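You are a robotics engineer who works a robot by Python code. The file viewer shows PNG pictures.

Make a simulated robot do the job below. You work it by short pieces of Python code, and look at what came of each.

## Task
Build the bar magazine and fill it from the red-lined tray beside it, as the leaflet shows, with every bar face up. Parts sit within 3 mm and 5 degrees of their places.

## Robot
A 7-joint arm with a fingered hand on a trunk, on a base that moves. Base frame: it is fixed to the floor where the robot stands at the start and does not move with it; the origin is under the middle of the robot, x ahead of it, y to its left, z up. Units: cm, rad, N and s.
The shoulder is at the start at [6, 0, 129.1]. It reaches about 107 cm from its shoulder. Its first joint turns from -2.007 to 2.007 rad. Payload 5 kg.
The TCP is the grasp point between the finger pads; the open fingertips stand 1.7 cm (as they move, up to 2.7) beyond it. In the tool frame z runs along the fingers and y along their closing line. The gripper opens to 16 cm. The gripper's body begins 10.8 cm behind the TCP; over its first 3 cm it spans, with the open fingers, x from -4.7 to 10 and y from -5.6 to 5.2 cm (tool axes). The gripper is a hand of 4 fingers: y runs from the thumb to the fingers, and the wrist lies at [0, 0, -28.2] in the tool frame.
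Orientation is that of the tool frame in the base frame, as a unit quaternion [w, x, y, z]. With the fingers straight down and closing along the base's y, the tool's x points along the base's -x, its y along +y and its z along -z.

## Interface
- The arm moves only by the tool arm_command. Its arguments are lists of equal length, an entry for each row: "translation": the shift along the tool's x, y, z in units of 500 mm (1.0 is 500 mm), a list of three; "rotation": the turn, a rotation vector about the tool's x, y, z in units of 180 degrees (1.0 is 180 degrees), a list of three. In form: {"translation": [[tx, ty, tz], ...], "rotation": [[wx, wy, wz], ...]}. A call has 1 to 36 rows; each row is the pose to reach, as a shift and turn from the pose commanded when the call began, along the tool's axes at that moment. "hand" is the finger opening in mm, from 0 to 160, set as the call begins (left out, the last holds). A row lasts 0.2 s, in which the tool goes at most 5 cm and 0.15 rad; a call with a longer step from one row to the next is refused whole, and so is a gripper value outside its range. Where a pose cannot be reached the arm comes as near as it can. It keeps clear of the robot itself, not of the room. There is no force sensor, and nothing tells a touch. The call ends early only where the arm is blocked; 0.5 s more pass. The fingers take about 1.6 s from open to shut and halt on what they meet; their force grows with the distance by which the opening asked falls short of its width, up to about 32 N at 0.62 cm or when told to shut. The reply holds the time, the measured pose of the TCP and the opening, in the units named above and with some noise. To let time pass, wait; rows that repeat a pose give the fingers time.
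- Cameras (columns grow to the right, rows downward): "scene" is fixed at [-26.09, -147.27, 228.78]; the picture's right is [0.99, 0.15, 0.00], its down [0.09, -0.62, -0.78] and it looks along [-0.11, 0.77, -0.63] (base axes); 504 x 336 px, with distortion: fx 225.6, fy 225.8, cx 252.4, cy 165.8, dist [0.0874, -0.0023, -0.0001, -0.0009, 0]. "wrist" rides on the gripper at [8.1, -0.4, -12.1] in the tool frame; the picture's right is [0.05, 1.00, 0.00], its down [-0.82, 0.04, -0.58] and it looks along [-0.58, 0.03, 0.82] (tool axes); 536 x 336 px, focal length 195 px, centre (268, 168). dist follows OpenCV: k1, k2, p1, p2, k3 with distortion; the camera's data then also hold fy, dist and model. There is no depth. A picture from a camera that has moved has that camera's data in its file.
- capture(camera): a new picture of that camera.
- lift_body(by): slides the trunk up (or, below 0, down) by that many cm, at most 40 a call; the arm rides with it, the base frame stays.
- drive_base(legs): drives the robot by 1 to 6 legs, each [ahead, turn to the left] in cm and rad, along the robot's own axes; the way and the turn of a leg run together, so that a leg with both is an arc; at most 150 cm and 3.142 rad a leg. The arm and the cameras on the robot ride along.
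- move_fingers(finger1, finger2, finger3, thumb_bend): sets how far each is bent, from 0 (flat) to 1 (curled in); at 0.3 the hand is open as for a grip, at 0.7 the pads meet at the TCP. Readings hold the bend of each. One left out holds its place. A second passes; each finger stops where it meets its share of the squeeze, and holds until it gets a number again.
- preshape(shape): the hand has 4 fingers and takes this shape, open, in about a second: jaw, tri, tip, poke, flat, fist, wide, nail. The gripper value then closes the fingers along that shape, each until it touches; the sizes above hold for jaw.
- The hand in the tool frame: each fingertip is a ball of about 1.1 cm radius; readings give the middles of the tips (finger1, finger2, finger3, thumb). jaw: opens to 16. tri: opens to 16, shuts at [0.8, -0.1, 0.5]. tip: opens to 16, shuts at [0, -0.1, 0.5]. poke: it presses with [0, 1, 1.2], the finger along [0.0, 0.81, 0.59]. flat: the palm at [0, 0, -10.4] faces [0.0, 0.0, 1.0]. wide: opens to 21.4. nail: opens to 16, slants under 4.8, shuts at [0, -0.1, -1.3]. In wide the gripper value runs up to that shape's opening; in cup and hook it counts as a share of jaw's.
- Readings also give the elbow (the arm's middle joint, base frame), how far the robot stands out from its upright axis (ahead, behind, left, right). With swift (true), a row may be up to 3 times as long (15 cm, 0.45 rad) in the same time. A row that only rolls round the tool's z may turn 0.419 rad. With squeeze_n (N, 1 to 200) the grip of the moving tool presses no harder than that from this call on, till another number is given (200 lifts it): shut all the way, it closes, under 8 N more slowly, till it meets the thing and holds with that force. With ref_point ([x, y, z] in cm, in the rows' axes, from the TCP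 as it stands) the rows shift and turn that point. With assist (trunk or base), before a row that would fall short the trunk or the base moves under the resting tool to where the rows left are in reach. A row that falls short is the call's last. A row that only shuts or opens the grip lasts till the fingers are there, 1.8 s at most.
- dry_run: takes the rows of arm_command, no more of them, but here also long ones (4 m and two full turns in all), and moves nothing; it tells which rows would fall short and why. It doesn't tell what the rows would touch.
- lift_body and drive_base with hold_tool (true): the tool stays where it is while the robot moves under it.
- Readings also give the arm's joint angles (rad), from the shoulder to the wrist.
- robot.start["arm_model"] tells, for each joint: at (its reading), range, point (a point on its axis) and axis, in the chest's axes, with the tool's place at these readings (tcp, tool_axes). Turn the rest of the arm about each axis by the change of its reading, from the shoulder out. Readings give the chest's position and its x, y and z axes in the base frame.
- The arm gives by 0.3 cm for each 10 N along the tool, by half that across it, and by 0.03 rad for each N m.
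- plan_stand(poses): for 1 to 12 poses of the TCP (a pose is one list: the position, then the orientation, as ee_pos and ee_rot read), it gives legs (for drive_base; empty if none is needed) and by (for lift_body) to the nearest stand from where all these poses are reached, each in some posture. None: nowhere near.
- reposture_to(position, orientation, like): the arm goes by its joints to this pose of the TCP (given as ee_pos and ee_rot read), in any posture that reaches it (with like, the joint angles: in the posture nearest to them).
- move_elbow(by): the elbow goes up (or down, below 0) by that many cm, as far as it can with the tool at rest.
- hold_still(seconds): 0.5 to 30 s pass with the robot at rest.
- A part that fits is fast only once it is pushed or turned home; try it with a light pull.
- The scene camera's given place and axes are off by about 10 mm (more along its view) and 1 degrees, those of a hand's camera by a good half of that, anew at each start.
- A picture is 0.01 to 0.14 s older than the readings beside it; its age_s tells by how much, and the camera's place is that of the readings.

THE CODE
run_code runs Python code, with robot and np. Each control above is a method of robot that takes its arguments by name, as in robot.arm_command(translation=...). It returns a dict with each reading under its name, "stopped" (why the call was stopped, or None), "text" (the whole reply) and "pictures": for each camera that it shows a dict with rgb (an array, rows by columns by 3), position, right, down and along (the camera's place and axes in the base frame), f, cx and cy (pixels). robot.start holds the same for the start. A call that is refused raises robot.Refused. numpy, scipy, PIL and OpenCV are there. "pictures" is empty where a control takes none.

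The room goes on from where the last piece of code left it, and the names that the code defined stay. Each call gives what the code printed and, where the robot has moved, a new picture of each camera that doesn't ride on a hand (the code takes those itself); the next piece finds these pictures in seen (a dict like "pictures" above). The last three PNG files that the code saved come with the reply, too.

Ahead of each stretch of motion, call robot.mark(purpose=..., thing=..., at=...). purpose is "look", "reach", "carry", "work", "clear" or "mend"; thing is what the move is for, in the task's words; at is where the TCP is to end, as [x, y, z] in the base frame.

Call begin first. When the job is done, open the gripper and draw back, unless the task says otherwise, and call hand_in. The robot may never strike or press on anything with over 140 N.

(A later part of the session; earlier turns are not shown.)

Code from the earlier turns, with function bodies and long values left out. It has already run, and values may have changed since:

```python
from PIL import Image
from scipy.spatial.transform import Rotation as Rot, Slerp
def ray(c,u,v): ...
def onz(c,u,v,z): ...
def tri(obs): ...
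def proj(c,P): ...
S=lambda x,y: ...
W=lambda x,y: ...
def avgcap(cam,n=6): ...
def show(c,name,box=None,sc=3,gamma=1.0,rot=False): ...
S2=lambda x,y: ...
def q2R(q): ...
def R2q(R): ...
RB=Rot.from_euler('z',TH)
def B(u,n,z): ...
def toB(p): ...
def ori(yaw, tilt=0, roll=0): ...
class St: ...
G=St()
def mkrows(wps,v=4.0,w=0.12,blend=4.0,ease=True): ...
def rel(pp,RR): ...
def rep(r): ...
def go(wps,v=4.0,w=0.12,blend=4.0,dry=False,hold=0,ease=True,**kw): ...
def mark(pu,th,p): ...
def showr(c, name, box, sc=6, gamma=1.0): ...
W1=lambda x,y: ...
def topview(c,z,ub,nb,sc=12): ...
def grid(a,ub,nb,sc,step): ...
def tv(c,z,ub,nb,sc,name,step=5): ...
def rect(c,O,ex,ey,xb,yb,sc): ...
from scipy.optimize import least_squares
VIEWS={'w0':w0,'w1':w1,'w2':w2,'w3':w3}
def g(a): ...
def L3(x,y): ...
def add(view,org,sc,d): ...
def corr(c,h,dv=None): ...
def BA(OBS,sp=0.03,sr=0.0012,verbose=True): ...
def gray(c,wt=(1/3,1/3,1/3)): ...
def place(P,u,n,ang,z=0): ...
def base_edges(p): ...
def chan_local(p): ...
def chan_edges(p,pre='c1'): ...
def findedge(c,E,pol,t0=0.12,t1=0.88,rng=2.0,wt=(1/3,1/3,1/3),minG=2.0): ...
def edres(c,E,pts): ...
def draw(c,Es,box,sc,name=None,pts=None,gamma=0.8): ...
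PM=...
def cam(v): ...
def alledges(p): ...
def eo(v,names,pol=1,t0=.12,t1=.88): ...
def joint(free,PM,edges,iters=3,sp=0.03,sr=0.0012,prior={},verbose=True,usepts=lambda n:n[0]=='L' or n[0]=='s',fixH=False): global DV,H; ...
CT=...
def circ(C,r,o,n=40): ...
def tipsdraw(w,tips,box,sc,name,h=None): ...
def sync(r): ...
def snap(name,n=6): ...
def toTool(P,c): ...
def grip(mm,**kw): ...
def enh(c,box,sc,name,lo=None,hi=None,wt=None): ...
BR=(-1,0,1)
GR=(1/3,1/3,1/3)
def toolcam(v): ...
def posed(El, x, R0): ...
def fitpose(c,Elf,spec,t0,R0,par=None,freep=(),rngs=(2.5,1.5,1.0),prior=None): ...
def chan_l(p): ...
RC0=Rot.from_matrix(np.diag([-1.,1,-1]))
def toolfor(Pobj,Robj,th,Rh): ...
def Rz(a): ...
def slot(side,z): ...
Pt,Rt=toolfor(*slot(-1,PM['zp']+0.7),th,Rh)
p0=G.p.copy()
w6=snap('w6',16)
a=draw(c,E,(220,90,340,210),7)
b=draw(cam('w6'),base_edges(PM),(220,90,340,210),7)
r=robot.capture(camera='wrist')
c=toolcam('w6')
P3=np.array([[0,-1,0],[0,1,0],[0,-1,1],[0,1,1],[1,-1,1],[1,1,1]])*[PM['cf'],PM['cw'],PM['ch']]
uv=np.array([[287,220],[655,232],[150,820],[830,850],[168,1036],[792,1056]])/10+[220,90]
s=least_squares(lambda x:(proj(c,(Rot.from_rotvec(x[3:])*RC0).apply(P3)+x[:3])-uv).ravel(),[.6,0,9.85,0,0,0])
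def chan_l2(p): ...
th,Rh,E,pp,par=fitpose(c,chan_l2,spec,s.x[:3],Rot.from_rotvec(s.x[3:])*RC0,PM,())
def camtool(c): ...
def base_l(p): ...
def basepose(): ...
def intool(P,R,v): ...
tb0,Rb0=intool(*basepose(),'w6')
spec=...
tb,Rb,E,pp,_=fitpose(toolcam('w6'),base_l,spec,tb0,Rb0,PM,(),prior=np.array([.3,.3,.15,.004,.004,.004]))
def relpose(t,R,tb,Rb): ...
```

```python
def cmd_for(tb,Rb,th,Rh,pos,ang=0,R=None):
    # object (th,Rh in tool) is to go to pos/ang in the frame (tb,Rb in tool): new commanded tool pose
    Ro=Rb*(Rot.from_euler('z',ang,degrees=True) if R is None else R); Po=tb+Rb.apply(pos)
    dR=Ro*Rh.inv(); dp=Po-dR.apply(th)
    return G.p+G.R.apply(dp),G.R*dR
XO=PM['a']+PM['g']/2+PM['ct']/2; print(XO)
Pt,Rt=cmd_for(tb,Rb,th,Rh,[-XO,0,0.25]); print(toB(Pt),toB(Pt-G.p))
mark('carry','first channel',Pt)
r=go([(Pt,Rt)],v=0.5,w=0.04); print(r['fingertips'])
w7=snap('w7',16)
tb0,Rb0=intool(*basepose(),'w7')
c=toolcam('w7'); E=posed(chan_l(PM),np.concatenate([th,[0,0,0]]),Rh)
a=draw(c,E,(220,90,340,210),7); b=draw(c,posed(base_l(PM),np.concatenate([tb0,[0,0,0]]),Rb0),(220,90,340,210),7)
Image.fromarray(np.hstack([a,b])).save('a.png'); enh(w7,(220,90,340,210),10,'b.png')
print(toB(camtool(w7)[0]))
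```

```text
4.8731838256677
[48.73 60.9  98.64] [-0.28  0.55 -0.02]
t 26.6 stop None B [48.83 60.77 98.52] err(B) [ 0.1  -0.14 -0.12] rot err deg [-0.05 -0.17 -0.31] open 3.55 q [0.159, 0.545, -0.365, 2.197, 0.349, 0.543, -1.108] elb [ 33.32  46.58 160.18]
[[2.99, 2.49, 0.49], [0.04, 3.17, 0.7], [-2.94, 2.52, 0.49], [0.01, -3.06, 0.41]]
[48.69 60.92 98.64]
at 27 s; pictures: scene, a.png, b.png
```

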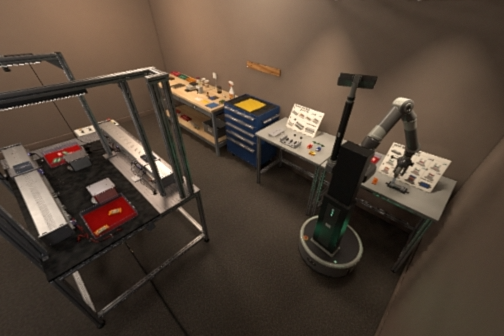

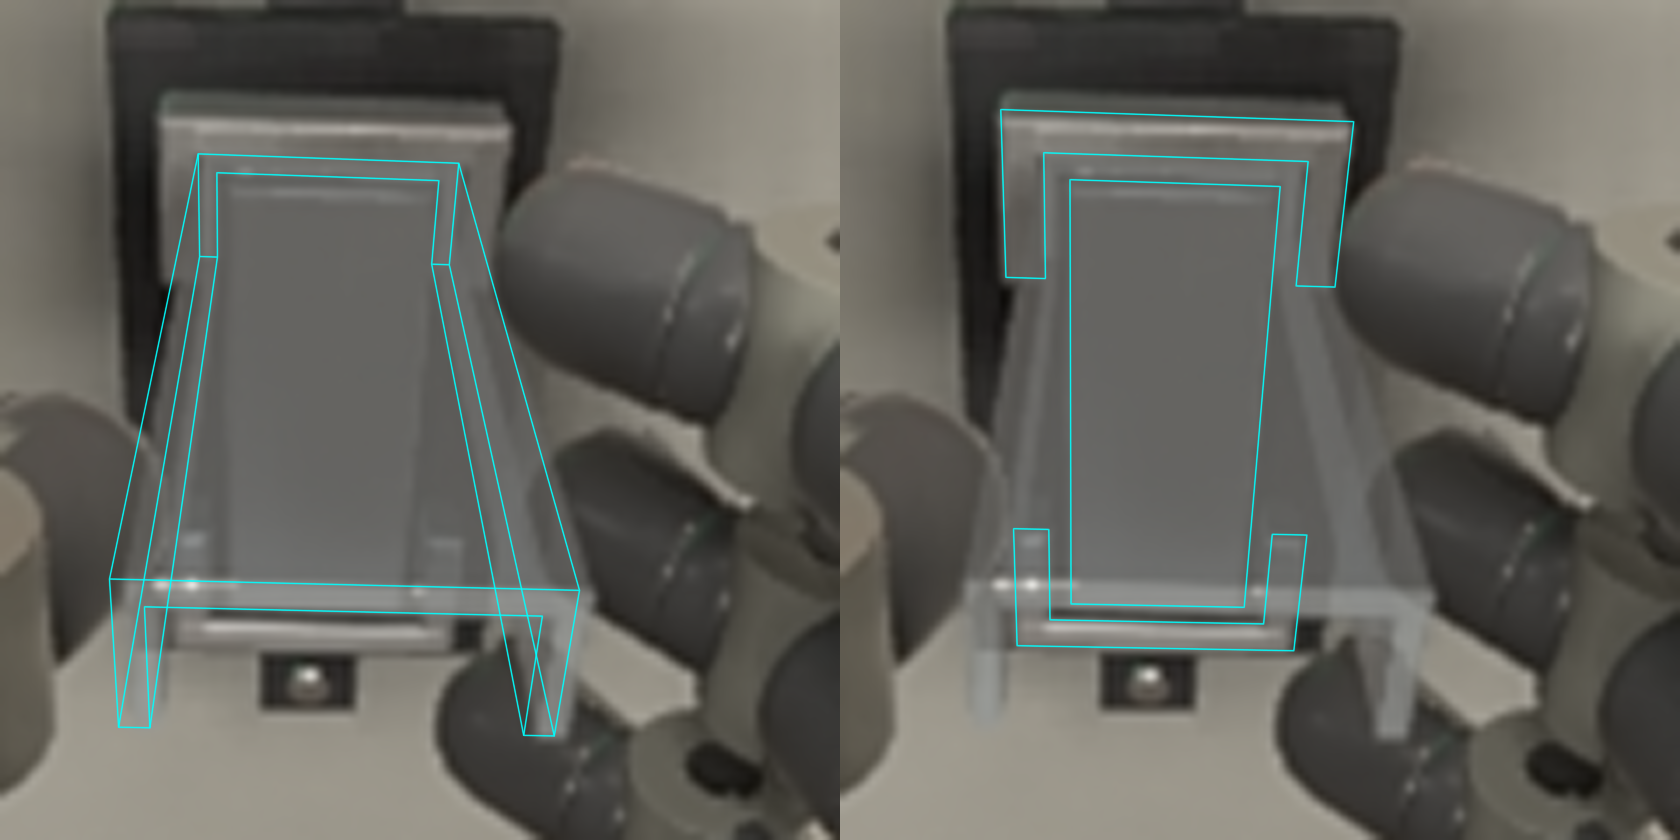

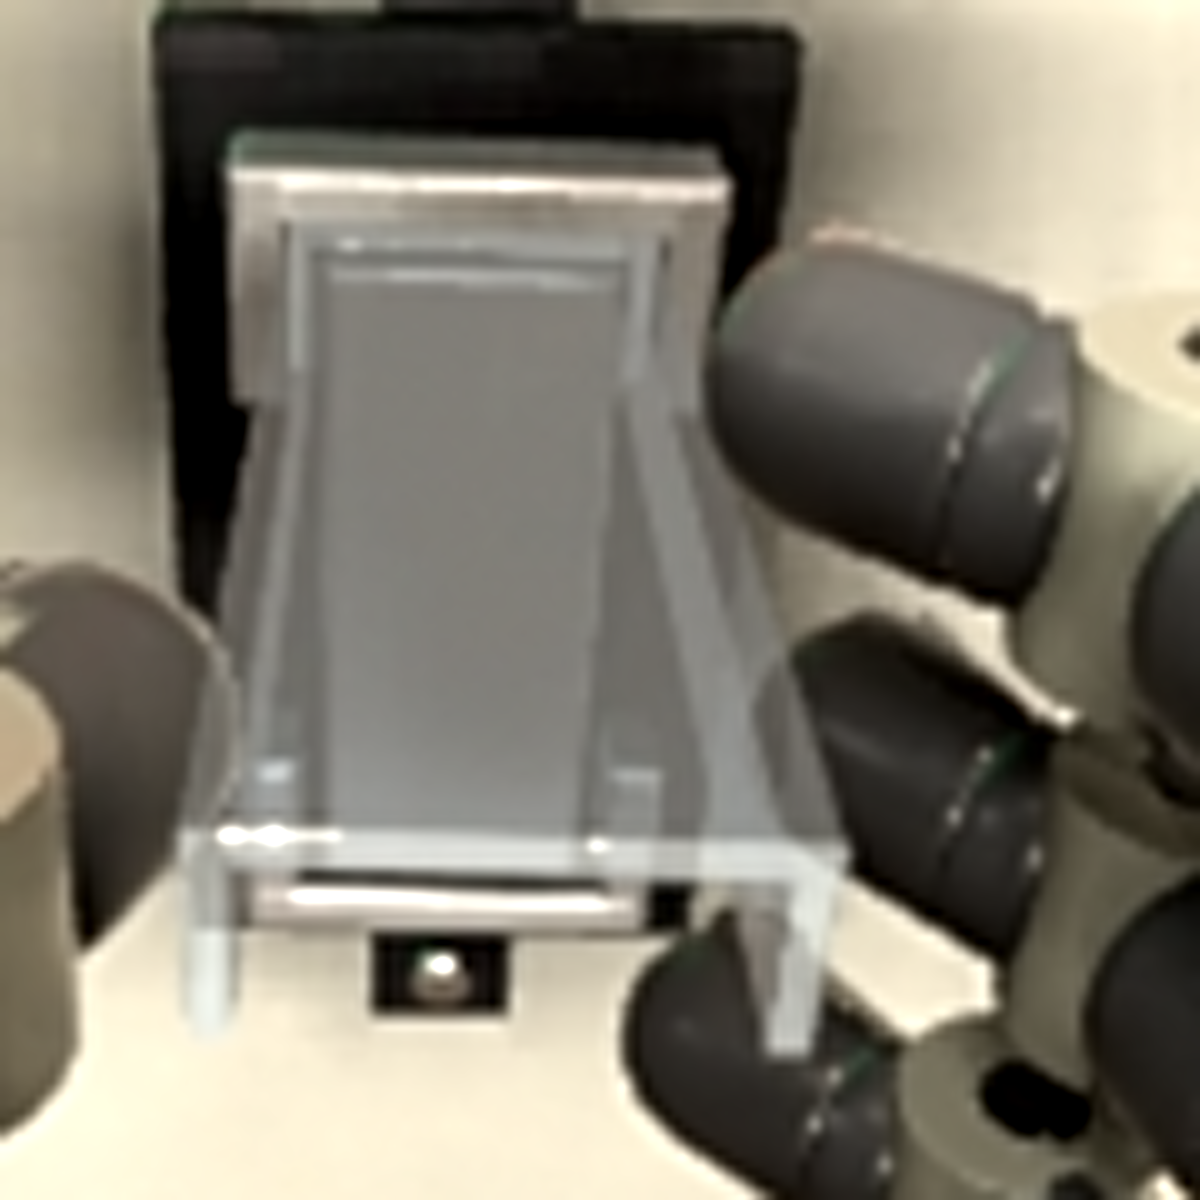

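```python
specC=[('bWi',1,GR),('bWo',1,BR),('boF',1,BR),('biF',1,GR),('boB',1,BR),('biB',1,GR),('tWo',1,GR,.3,.55),('tWo',1,GR,.7,.9),('tWi',1,GR,.25,.6),('toF',1,BR,.3,.9),('tiF',1,BR,.5,.9),('teF',1,BR),('teB',1,GR),('tiB',1,GR,.4,.9),('toB',1,GR,.5,.9),('voF',1,GR,.35,.6),('voB',1,BR,.5,.7),('voB',1,GR,.8,.96),('vtiF',1,GR,.2,.7),('vtiB',1,GR,.2,.7)]
th,Rh,E,pp,par=fitpose(toolcam('w7'),chan_l2,specC,th+[0,0.02,0],Rot.from_rotvec([0.012,0,0])*Rh,PM,(),rngs=(2,1.2,.8))
specB=[('roLF',1,GR,.1,.7),('roLB',1,GR,.55,.8),('reLF',1,GR,.4,.8),('pB',1,GR,.6,.9),('pF',1,GR,.7,.9),('reRB',1,GR),('riRB',1,GR,.1,.6),('roRB',1,GR,.1,.6),('riR',1,GR,.2,.8),('roR',1,GR,.15,.85),('roL',1,GR)]
tb,Rb,E2,pp2,_=fitpose(toolcam('w7'),base_l,specB,tb0,Rb0,PM,(),prior=np.array([.3,.3,.1,.004,.004,.004]),rngs=(2,1.2,.8))
print(tb0,'channel in base frame',relpose(th,Rh,tb,Rb))
a=draw(toolcam('w7'),E,(230,95,320,205),9,None,pp); b=draw(toolcam('w7'),E2,(230,95,320,205),9,None,pp2)
Image.fromarray(np.hstack([a,b])).save('a.png')
```

```text
t [ 0.31 -0.09 10.05] drot [-0.28 -0.07  0.45] sd [0.01 0.01 0.02] [0.07 0.07 0.23] {}
{'bWi': (9, -0.04), 'bWo': (11, -0.06), 'boF': (2, -0.28), 'biF': (2, 0.66), 'biB': (3, 0.47), 'tWo': (5, -0.06), 'tWi': (7, -0.0), 'toF': (5, -0.06), 'tiF': (2, -0.44), 'teF': (1, -0.01), 'teB': (1, -0.3), 'tiB': (3, -0.05), 'toB': (3, 0.11), 'voF': (6, 0.09), 'voB': (4, 0.09), 'vtiF': (13, -0.02), 'vtiB': (13, 0.06)}
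t [-4.84  0.01 10.35] drot [-0.02  0.3  -0.12] sd [0.03 0.01 0.05] [0.22 0.28 0.13] {}
{'roLF': (5, -0.17), 'roLB': (2, -0.12), 'reLF': (1, 0.34), 'pB': (7, 0.1), 'pF': (4, 0.09), 'reRB': (1, 0.04), 'riRB': (1, 0.62), 'roRB': (3, 0.03), 'riR': (7, -0.14), 'roR': (9, -0.04), 'roL': (15, 0.09)}
[-4.73  0.05 10.32] channel in base frame (array([-5.15, -0.04,  0.37]), array([-0.13, -0.52, -0.63]))
at 27 s; pictures: a.png
```

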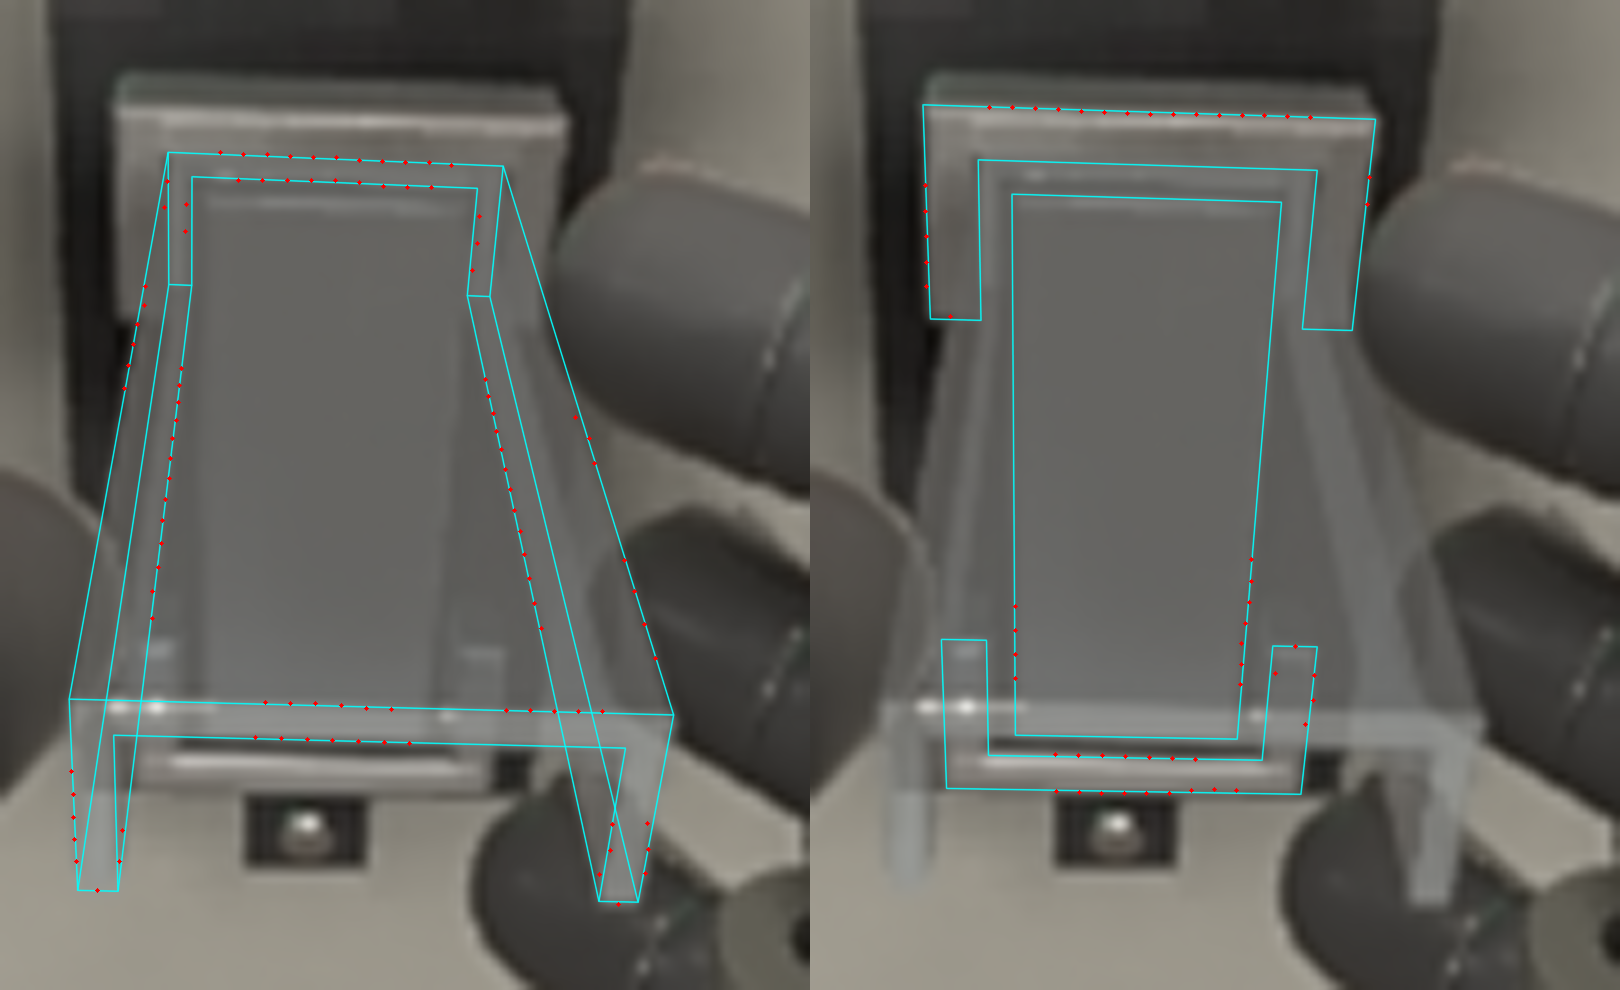

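```python
Pt,Rt=cmd_for(tb,Rb,th,Rh,[-XO-0.04,0,0.2]); print(toB(Pt),toB(Pt-G.p))
r=go([(Pt,Rt)],v=0.2,w=0.04); print(r['fingertips'])
w8=snap('w8',12); print(toB(camtool(w8)[0]))
tb0,Rb0=intool(*basepose(),'w8')
th,Rh,E,pp,par=fitpose(toolcam('w8'),chan_l2,specC,th,Rh,PM,(),rngs=(2.5,1.5,.8))
tb,Rb,E2,pp2,_=fitpose(toolcam('w8'),base_l,specB,tb0,Rb0,PM,(),prior=np.array([.3,.3,.1,.004,.004,.004]),rngs=(2,1.2,.8))
print(tb0,'channel in base frame',relpose(th,Rh,tb,Rb))
a=draw(toolcam('w8'),E,(230,95,320,205),9,None,pp); b=draw(toolcam('w8'),E2,(230,95,320,205),9,None,pp2)
Image.fromarray(np.hstack([a,b])).save('a.png'); enh(w8,(235,95,310,145),18,'b.png')
```

```text
[49.06 60.93 98.46] [ 0.33  0.02 -0.18]
t 27.5 stop None B [48.93 60.88 98.39] err(B) [-0.12 -0.05 -0.07] rot err deg [-0.27 -0.01  0.16] open 3.65 q [0.185, 0.552, -0.349, 2.185, 0.346, 0.557, -1.143] elb [ 33.94  46.54 159.98]
[[3.05, 2.71, 0.58], [0.04, 3.17, 0.7], [-3.01, 2.69, 0.62], [0.06, -3.2, 0.42]]
[48.93 60.94 98.45]
t [ 0.32 -0.05 10.07] drot [-0.66  0.03  0.01] sd [0.01 0.01 0.02] [0.06 0.08 0.27] {}
{'bWi': (9, 0.09), 'bWo': (11, -0.02), 'boF': (2, -0.26), 'biF': (3, 0.04), 'boB': (1, -0.47), 'biB': (3, 0.22), 'tWo': (5, -0.11), 'tWi': (7, -0.13), 'toF': (5, 0.03), 'tiF': (1, -0.3), 'teF': (1, -0.36), 'teB': (1, -0.36), 'tiB': (3, 0.01), 'toB': (3, -0.05), 'voF': (6, 0.08), 'voB': (4, 0.13), 'vtiF': (13, 0.03), 'vtiB': (13, -0.02)}
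t [-4.68 -0.1  10.19] drot [-0.03  0.46  0.03] sd [0.03 0.01 0.06] [0.22 0.32 0.12] {}
{'roLF': (5, -0.08), 'roLB': (2, -0.12), 'reLF': (1, 0.21), 'pB': (7, -0.03), 'pF': (4, -0.15), 'reRB': (1, -0.01), 'riRB': (2, 0.45), 'roRB': (3, 0.05), 'riR': (7, -0.08), 'roR': (11, 0.06), 'roL': (15, 0.1)}
[-4.75 -0.13 10.13] channel in base frame (array([-5.  ,  0.01,  0.24]), array([0.42, 0.02, 0.59]))
at 27 s; pictures: scene, a.png, b.png
```

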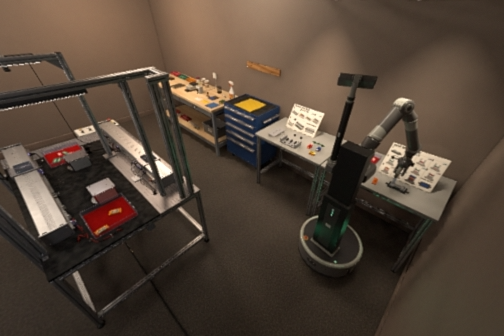

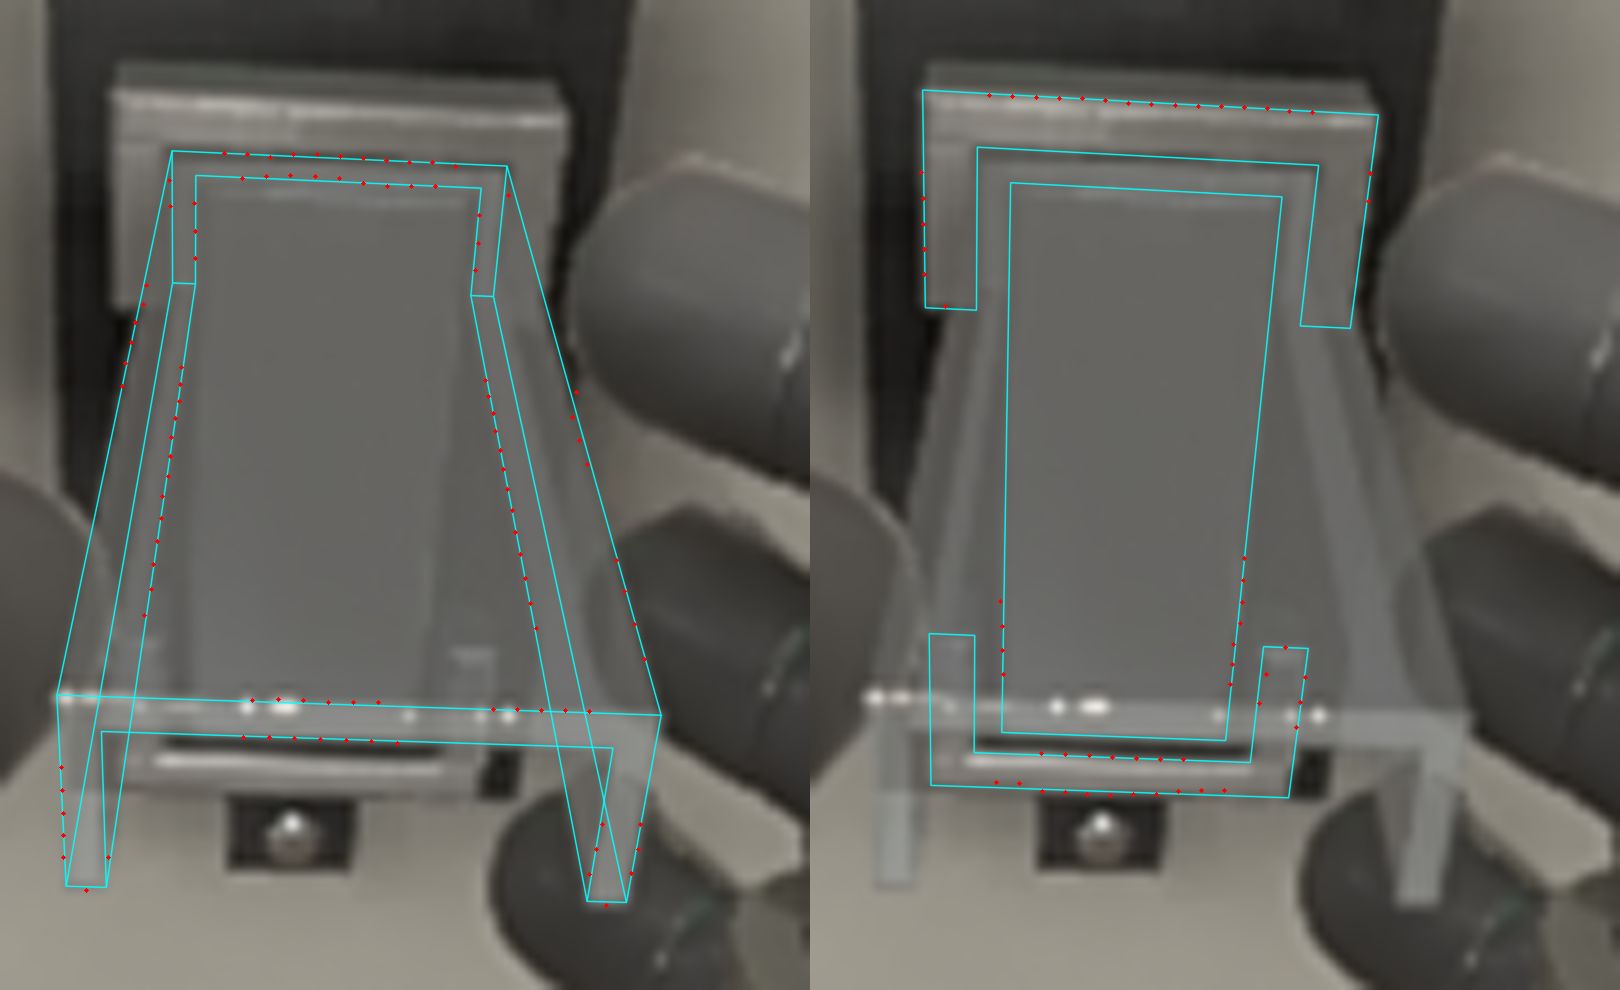

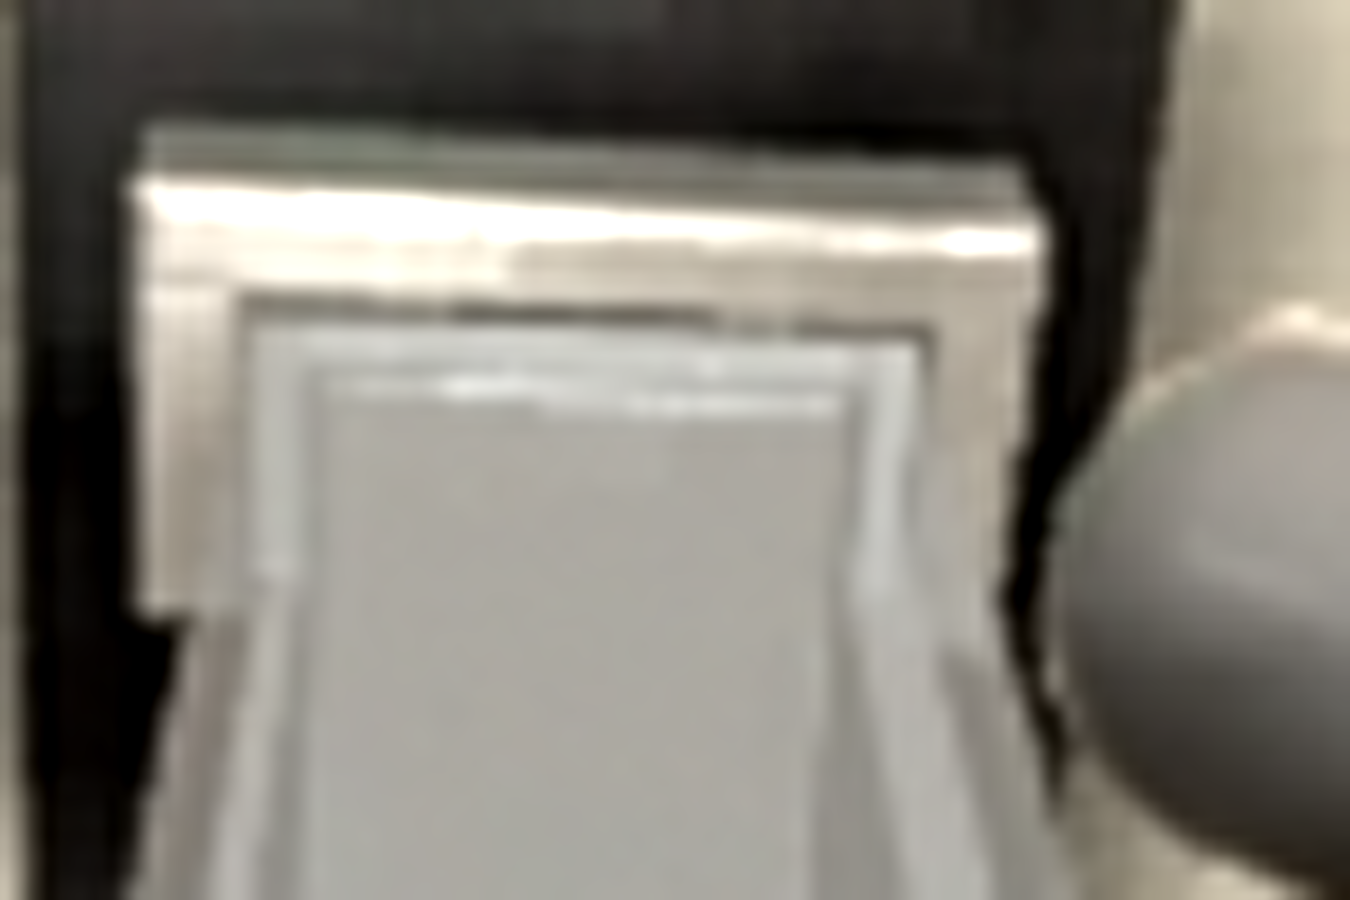

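```python
pa=G.p+B(0.13,0,-0.12); pb=pa+[0,0,-0.65]
r=go([(pa,G.R),(pb,G.R)],v=0.25,blend=0,ease=False); print(r['fingertips'])
w9=snap('w9',12); print(toB(camtool(w9)[0]))
tb0,Rb0=intool(*basepose(),'w9')
specC2=[s for s in specC if s[0][0]!='b']
th9,Rh9,E,pp,par=fitpose(toolcam('w9'),chan_l2,specC2,th,Rh,PM,(),rngs=(2.5,1.5,.8))
tb,Rb,E2,pp2,_=fitpose(toolcam('w9'),base_l,specB,tb0,Rb0,PM,(),prior=np.array([.3,.3,.1,.004,.004,.004]),rngs=(2,1.2,.8))
print(tb0,'channel in base frame',relpose(th9,Rh9,tb,Rb))
a=draw(toolcam('w9'),E,(230,95,320,205),9,None,pp); b=draw(toolcam('w9'),E2,(230,95,320,205),9,None,pp2)
Image.fromarray(np.hstack([a,b])).save('a.png'); enh(w9,(235,95,310,145),18,'b.png')
```

```text
t 28.8 stop None B [49.1  60.78 97.61] err(B) [-0.09 -0.14 -0.08] rot err deg [-0.27 -0.01  0.16] open 3.54 q [0.199, 0.569, -0.335, 2.183, 0.363, 0.536, -1.152] elb [ 34.37  47.37 159.5 ]
[[2.99, 2.54, 0.57], [0.03, 3.09, 0.75], [-3.01, 2.52, 0.6], [0.06, -3.1, 0.38]]
[49.13 60.91 97.74]
t [ 0.26 -0.06 10.04] drot [ 0.17 -0.36  0.07] sd [0.05 0.02 0.02] [0.08 0.27 0.27] {}
{'tWo': (5, -0.04), 'tWi': (7, 0.09), 'toF': (5, -0.02), 'tiF': (2, -0.31), 'teF': (1, -0.16), 'teB': (1, -0.46), 'tiB': (3, -0.17), 'toB': (3, -0.03), 'voF': (6, 0.02), 'voB': (4, 0.19), 'vtiF': (13, 0.08), 'vtiB': (13, 0.02)}
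t [-4.52 -0.09  9.32] drot [-0.02  0.81  0.16] sd [0.03 0.01 0.06] [0.22 0.36 0.14] {}
{'roLF': (5, -0.11), 'roLB': (2, -0.26), 'reLF': (1, -0.01), 'pB': (6, -0.17), 'pF': (3, -0.03), 'reRB': (1, 0.44), 'riRB': (2, -0.55), 'roRB': (3, -0.03), 'riR': (7, -0.15), 'roR': (11, 0.02), 'roL': (15, 0.02)}
[-4.56 -0.03  9.36] channel in base frame (array([-4.8 , -0.01, -0.63]), array([ 0.28, -0.7 ,  0.64]))
at 29 s; pictures: scene, a.png, b.png
```

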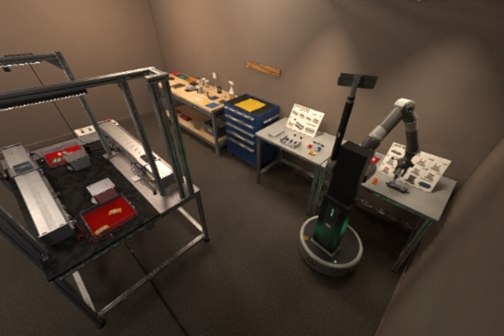

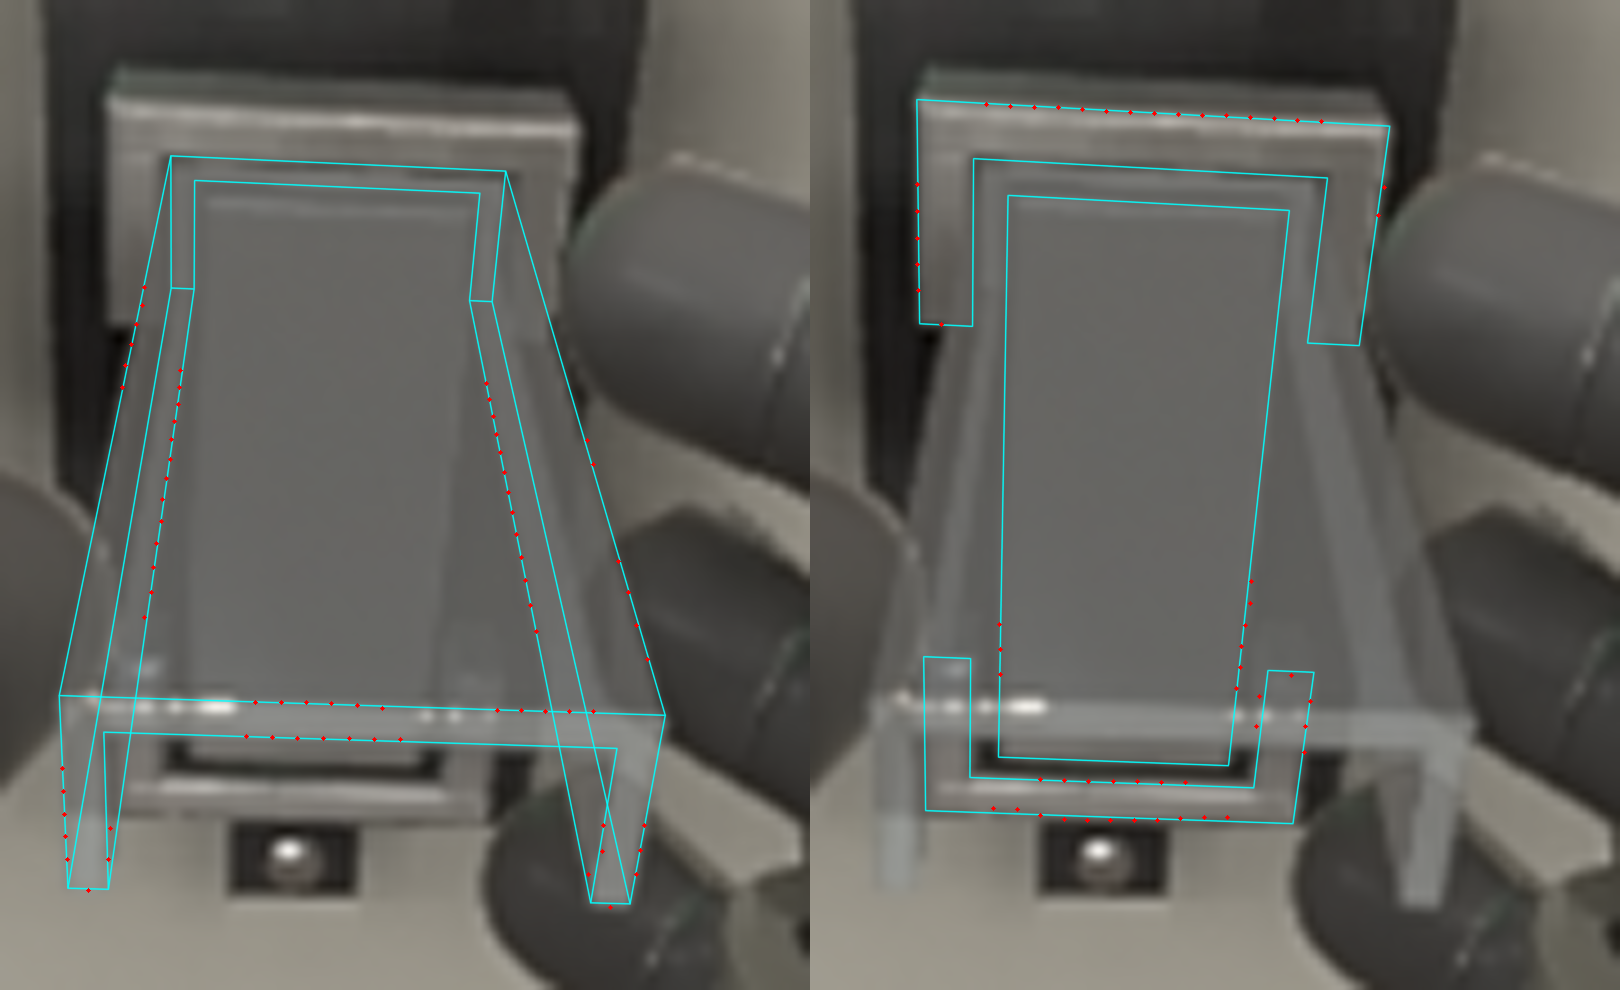

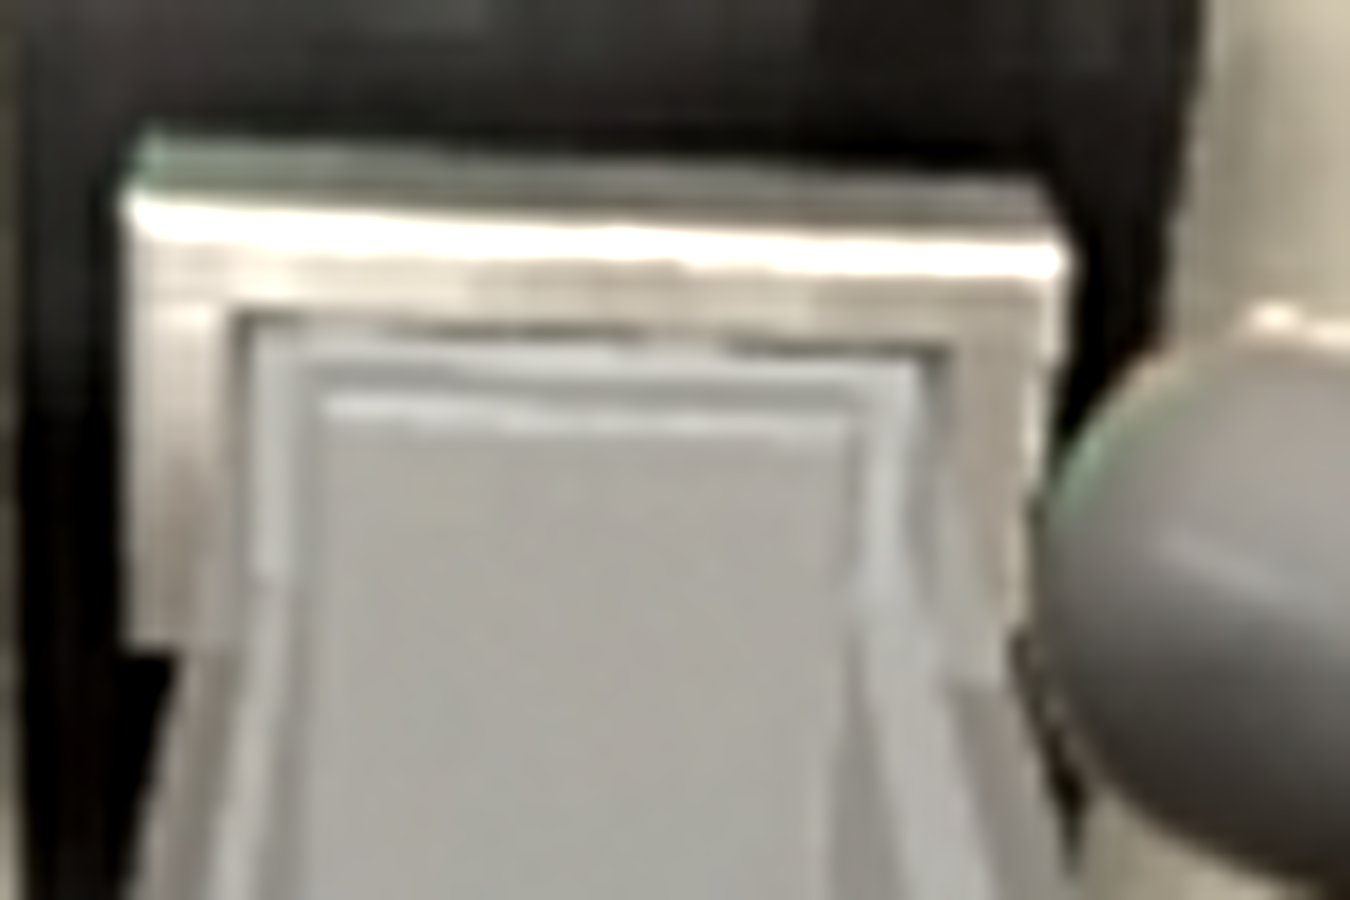

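```python
def chk(v,th,Rh,spec=None,show_=True):
    w=snap(v,10); print('cam-derived',toB(camtool(w)[0]))
    tb0,Rb0=intool(*basepose(),v)
    t,R,E,pp,par=fitpose(toolcam(v),chan_l2,spec or specC2,th,Rh,PM,(),rngs=(3,2,1.5,.8))
    tb,Rb,E2,pp2,_=fitpose(toolcam(v),base_l,specB,tb0,Rb0,PM,(),prior=np.array([.3,.3,.1,.004,.004,.004]),rngs=(2,1.2,.8))
    print(tb0,'channel in base frame',relpose(t,R,tb,Rb))
    a=draw(toolcam(v),E,(225,95,325,215),8,None,pp); b=draw(toolcam(v),E2,(225,95,325,215),8,None,pp2)
    Image.fromarray(np.hstack([a,b])).save('a.png')
    return t,R,tb,Rb
mark('work','first channel',G.p+[0,0,-1.0])
r=go([(G.p+[0,0,-1.0],G.R)],v=0.3,ease=False); print(r['fingertips'])
o=chk('w10',th9,Rh9)
```

```text
t 30.1 stop None B [49.02 60.88 96.6 ] err(B) [-0.17 -0.05 -0.09] rot err deg [-0.27 -0.01  0.16] open 3.62 q [0.215, 0.592, -0.318, 2.18, 0.382, 0.513, -1.159] elb [ 35.    47.54 158.86]
[[2.99, 2.54, 0.57], [0.03, 3.09, 0.75], [-3.01, 2.52, 0.6], [-0.05, -3.22, 0.49]]
cam-derived [49.08 60.89 96.68]
t [ 0.22 -0.04 10.04] drot [-0.24 -0.21 -0.04] sd [0.06 0.02 0.03] [0.09 0.3  0.3 ] {}
{'tWo': (5, -0.0), 'tWi': (7, 0.02), 'toF': (5, -0.08), 'tiF': (2, -0.43), 'teF': (1, -0.3), 'teB': (1, -0.31), 'tiB': (3, -0.01), 'toB': (3, 0.03), 'voF': (6, 0.05), 'voB': (3, 0.16), 'vtiF': (13, 0.09), 'vtiB': (13, 0.04)}
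t [-4.54 -0.03  8.45] drot [-0.06  0.24 -0.07] sd [0.03 0.01 0.05] [0.23 0.27 0.13] {}
{'roLF': (6, -0.07), 'roLB': (2, -0.13), 'reLF': (1, 0.22), 'pB': (7, 0.11), 'pF': (5, 0.16), 'reRB': (1, 0.24), 'riRB': (1, 0.42), 'roRB': (3, -0.1), 'riR': (7, -0.21), 'roR': (8, -0.02), 'roL': (16, 0.08)}
[-4.6  -0.1   8.35] channel in base frame (array([-4.8 , -0.01, -1.46]), array([ 0.46, -0.33,  0.46]))
at 30 s; pictures: scene, a.png
```

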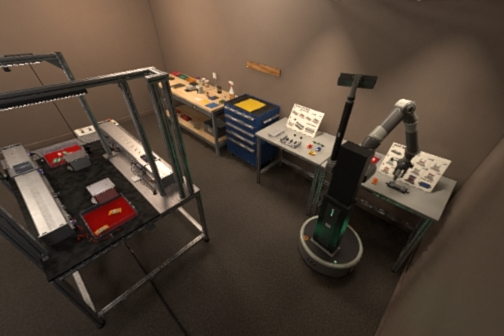

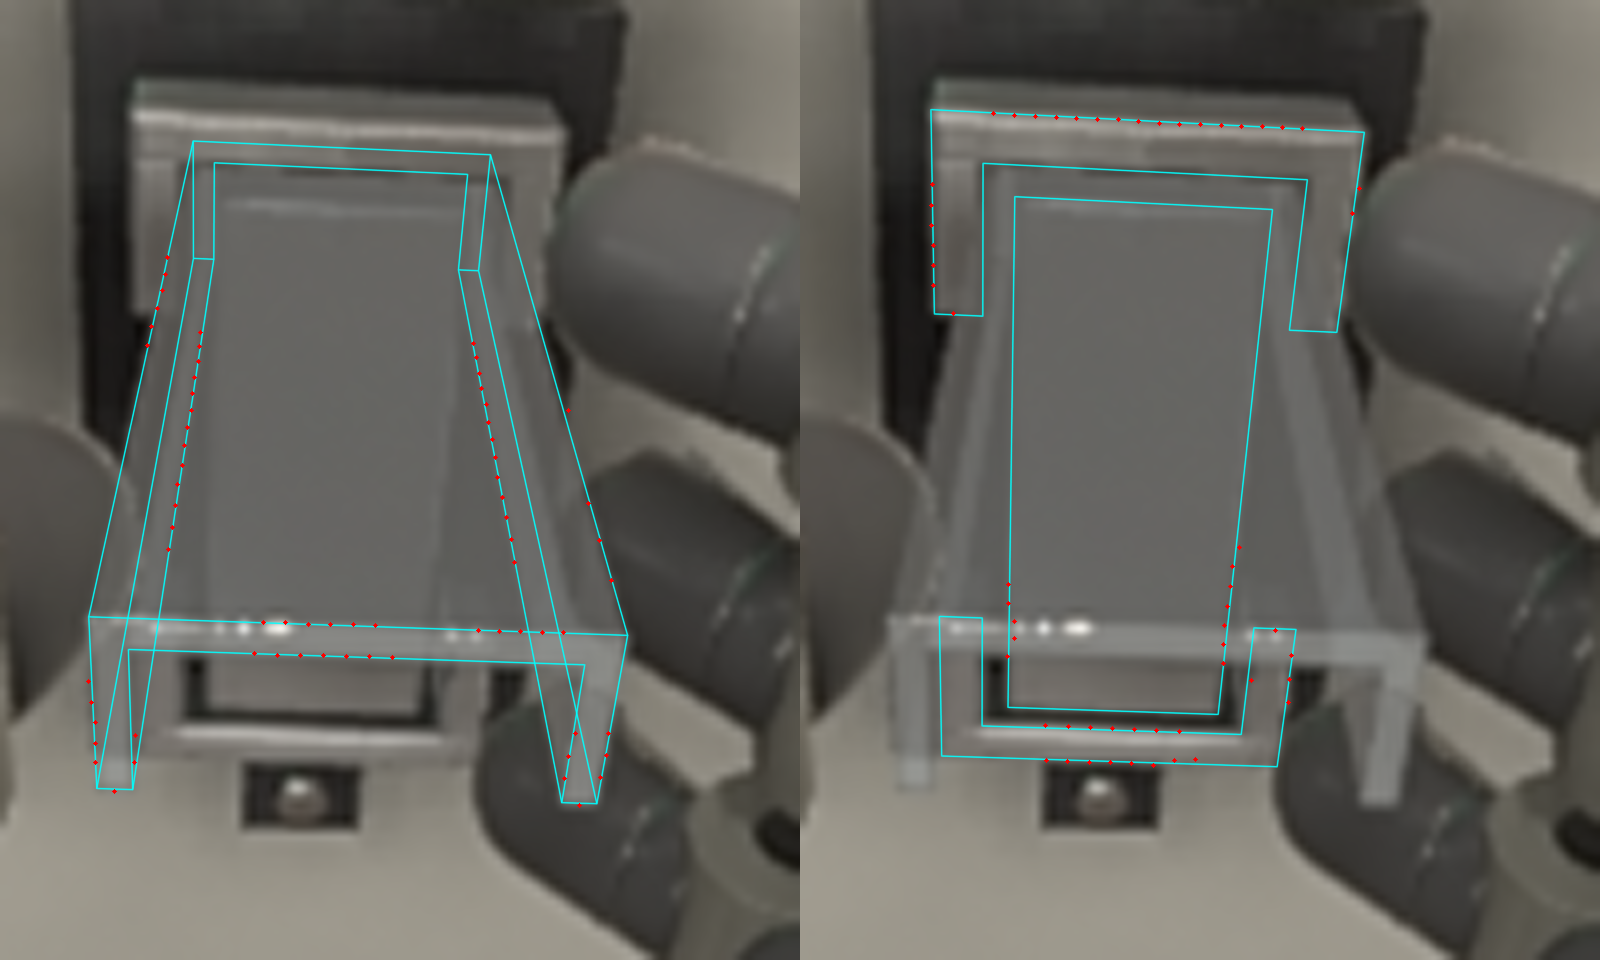

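```python
r=go([(G.p+[0,0,-0.7],G.R)],v=0.2,ease=False); print(r['fingertips'])
o=chk('w11',o[0],o[1])
```

```text
t 31.4 stop None B [49.06 60.85 96.05] err(B) [-0.12 -0.08  0.06] rot err deg [-0.27 -0.01  0.16] open 3.65 q [0.225, 0.606, -0.305, 2.178, 0.396, 0.497, -1.162] elb [ 35.15  48.   158.75]
[[3.0, 2.65, 0.62], [-0.03, 3.0, 0.63], [-3.03, 2.74, 0.6], [0.01, -3.06, 0.4]]
cam-derived [49.15 61.03 96.06]
t [ 0.17 -0.03  9.88] drot [-0.11 -0.97  0.99] sd [0.07 0.03 0.04] [0.13 0.39 0.54] {}
{'tWo': (1, -0.23), 'tWi': (2, -0.0), 'toF': (2, -0.05), 'teB': (1, -0.4), 'tiB': (1, -0.75), 'toB': (3, -0.04), 'voF': (4, -0.0), 'voB': (3, 0.1), 'vtiF': (13, -0.03), 'vtiB': (13, 0.03)}
t [-4.52 -0.09  7.81] drot [ 0.02  0.51 -0.2 ] sd [0.03 0.01 0.05] [0.22 0.29 0.14] {}
{'roLF': (6, -0.04), 'roLB': (2, -0.15), 'reLF': (1, -0.21), 'pB': (5, 0.23), 'pF': (5, -0.1), 'reRB': (1, 0.17), 'riRB': (2, 0.5), 'roRB': (3, -0.09), 'riR': (7, -0.29), 'roR': (8, -0.06), 'roL': (16, 0.0)}
[-4.54 -0.06  7.8 ] channel in base frame (array([-4.74,  0.08, -1.96]), array([ 0.62, -1.54, -0.68]))
at 31 s; pictures: scene, a.png
```

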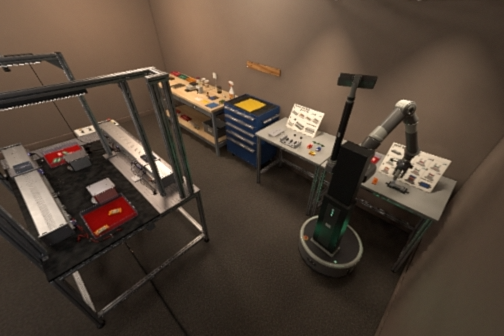

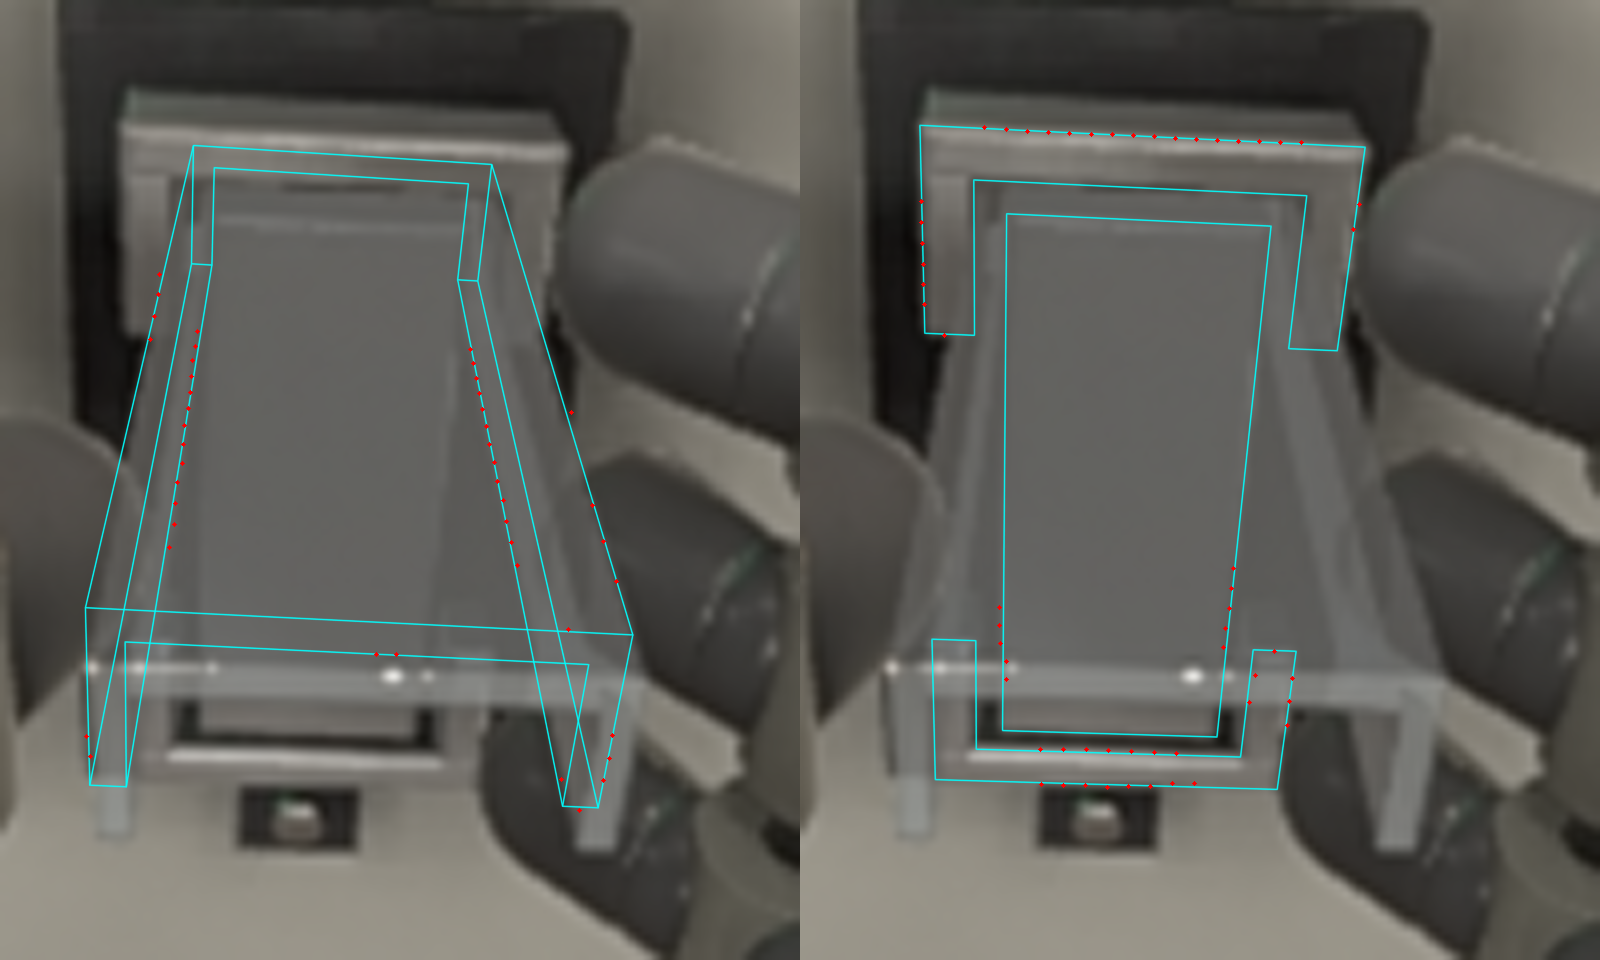

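```python
t,R,E,pp,par=fitpose(toolcam('w11'),chan_l2,specC2,th9+[0,0,-.6],Rh9,PM,(),rngs=(3,2,1.5,.8))
print(relpose(t,R,o[2],o[3])); o11=(t,R,o[2],o[3])
draw(toolcam('w11'),E,(225,95,325,215),8,'a.png',pp)
# rim height: foot of the rim's outer wall
for v in ('w4','w5','w6','w7','w8','w9','w10','w11'):
    if v in('w4','w5'): tb,Rb=intool(*basepose(),v)
    import io,contextlib
    with contextlib.redirect_stdout(io.StringIO()):
        tb,Rb,_,_,_=fitpose(toolcam(v),base_l,specB if v not in('w4','w5') else [('roL',1,GR,.3,.9),('riL',1,GR,.7,.9)],*intool(*basepose(),v),PM,(),prior=np.array([.3,.3,.1,.004,.004,.004]),rngs=(2,1.2,.8))
    ao=PM['a']+PM['g']+PM['t']; res=[]
    for d in (1.0,1.5,2.0):
        Ee=Rb.apply(np.array([(-ao,-2.5,-d),(-ao,2.5,-d),(-ao,0,0)]))+tb
        q=findedge(toolcam(v),Ee,1,rng=1.5); res.append(edres(toolcam(v),Ee,q).mean() if len(q) else np.nan)
    print(v,np.round(res,2))
```

```text
t [ 0.2  -0.13  9.45] drot [ 0.5  -0.43 -0.17] sd [0.05 0.02 0.03] [0.09 0.27 0.29] {}
{'tWo': (5, -0.02), 'tWi': (8, 0.18), 'toF': (5, -0.14), 'tiF': (2, -0.39), 'teF': (1, -0.27), 'teB': (1, -0.31), 'tiB': (3, -0.07), 'toB': (3, -0.01), 'voF': (6, 0.03), 'voB': (4, 0.12), 'vtiF': (14, 0.09), 'vtiB': (14, 0.09)}
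(array([-4.75, -0.03, -1.53]), array([-0.2 , -0.81,  0.47]))
w4 [ nan 0.02  nan]
w5 [ nan 0.04  nan]
w6 [-1.22 -0.05  1.07]
w7 [-1.19  0.02  1.18]
w8 [-1.06  0.09  1.21]
w9 [-1.16  0.08  1.23]
w10 [-1.29 -0.06  1.18]
w11 [-1.31 -0.07  1.22]
at 31 s; pictures: a.png
```

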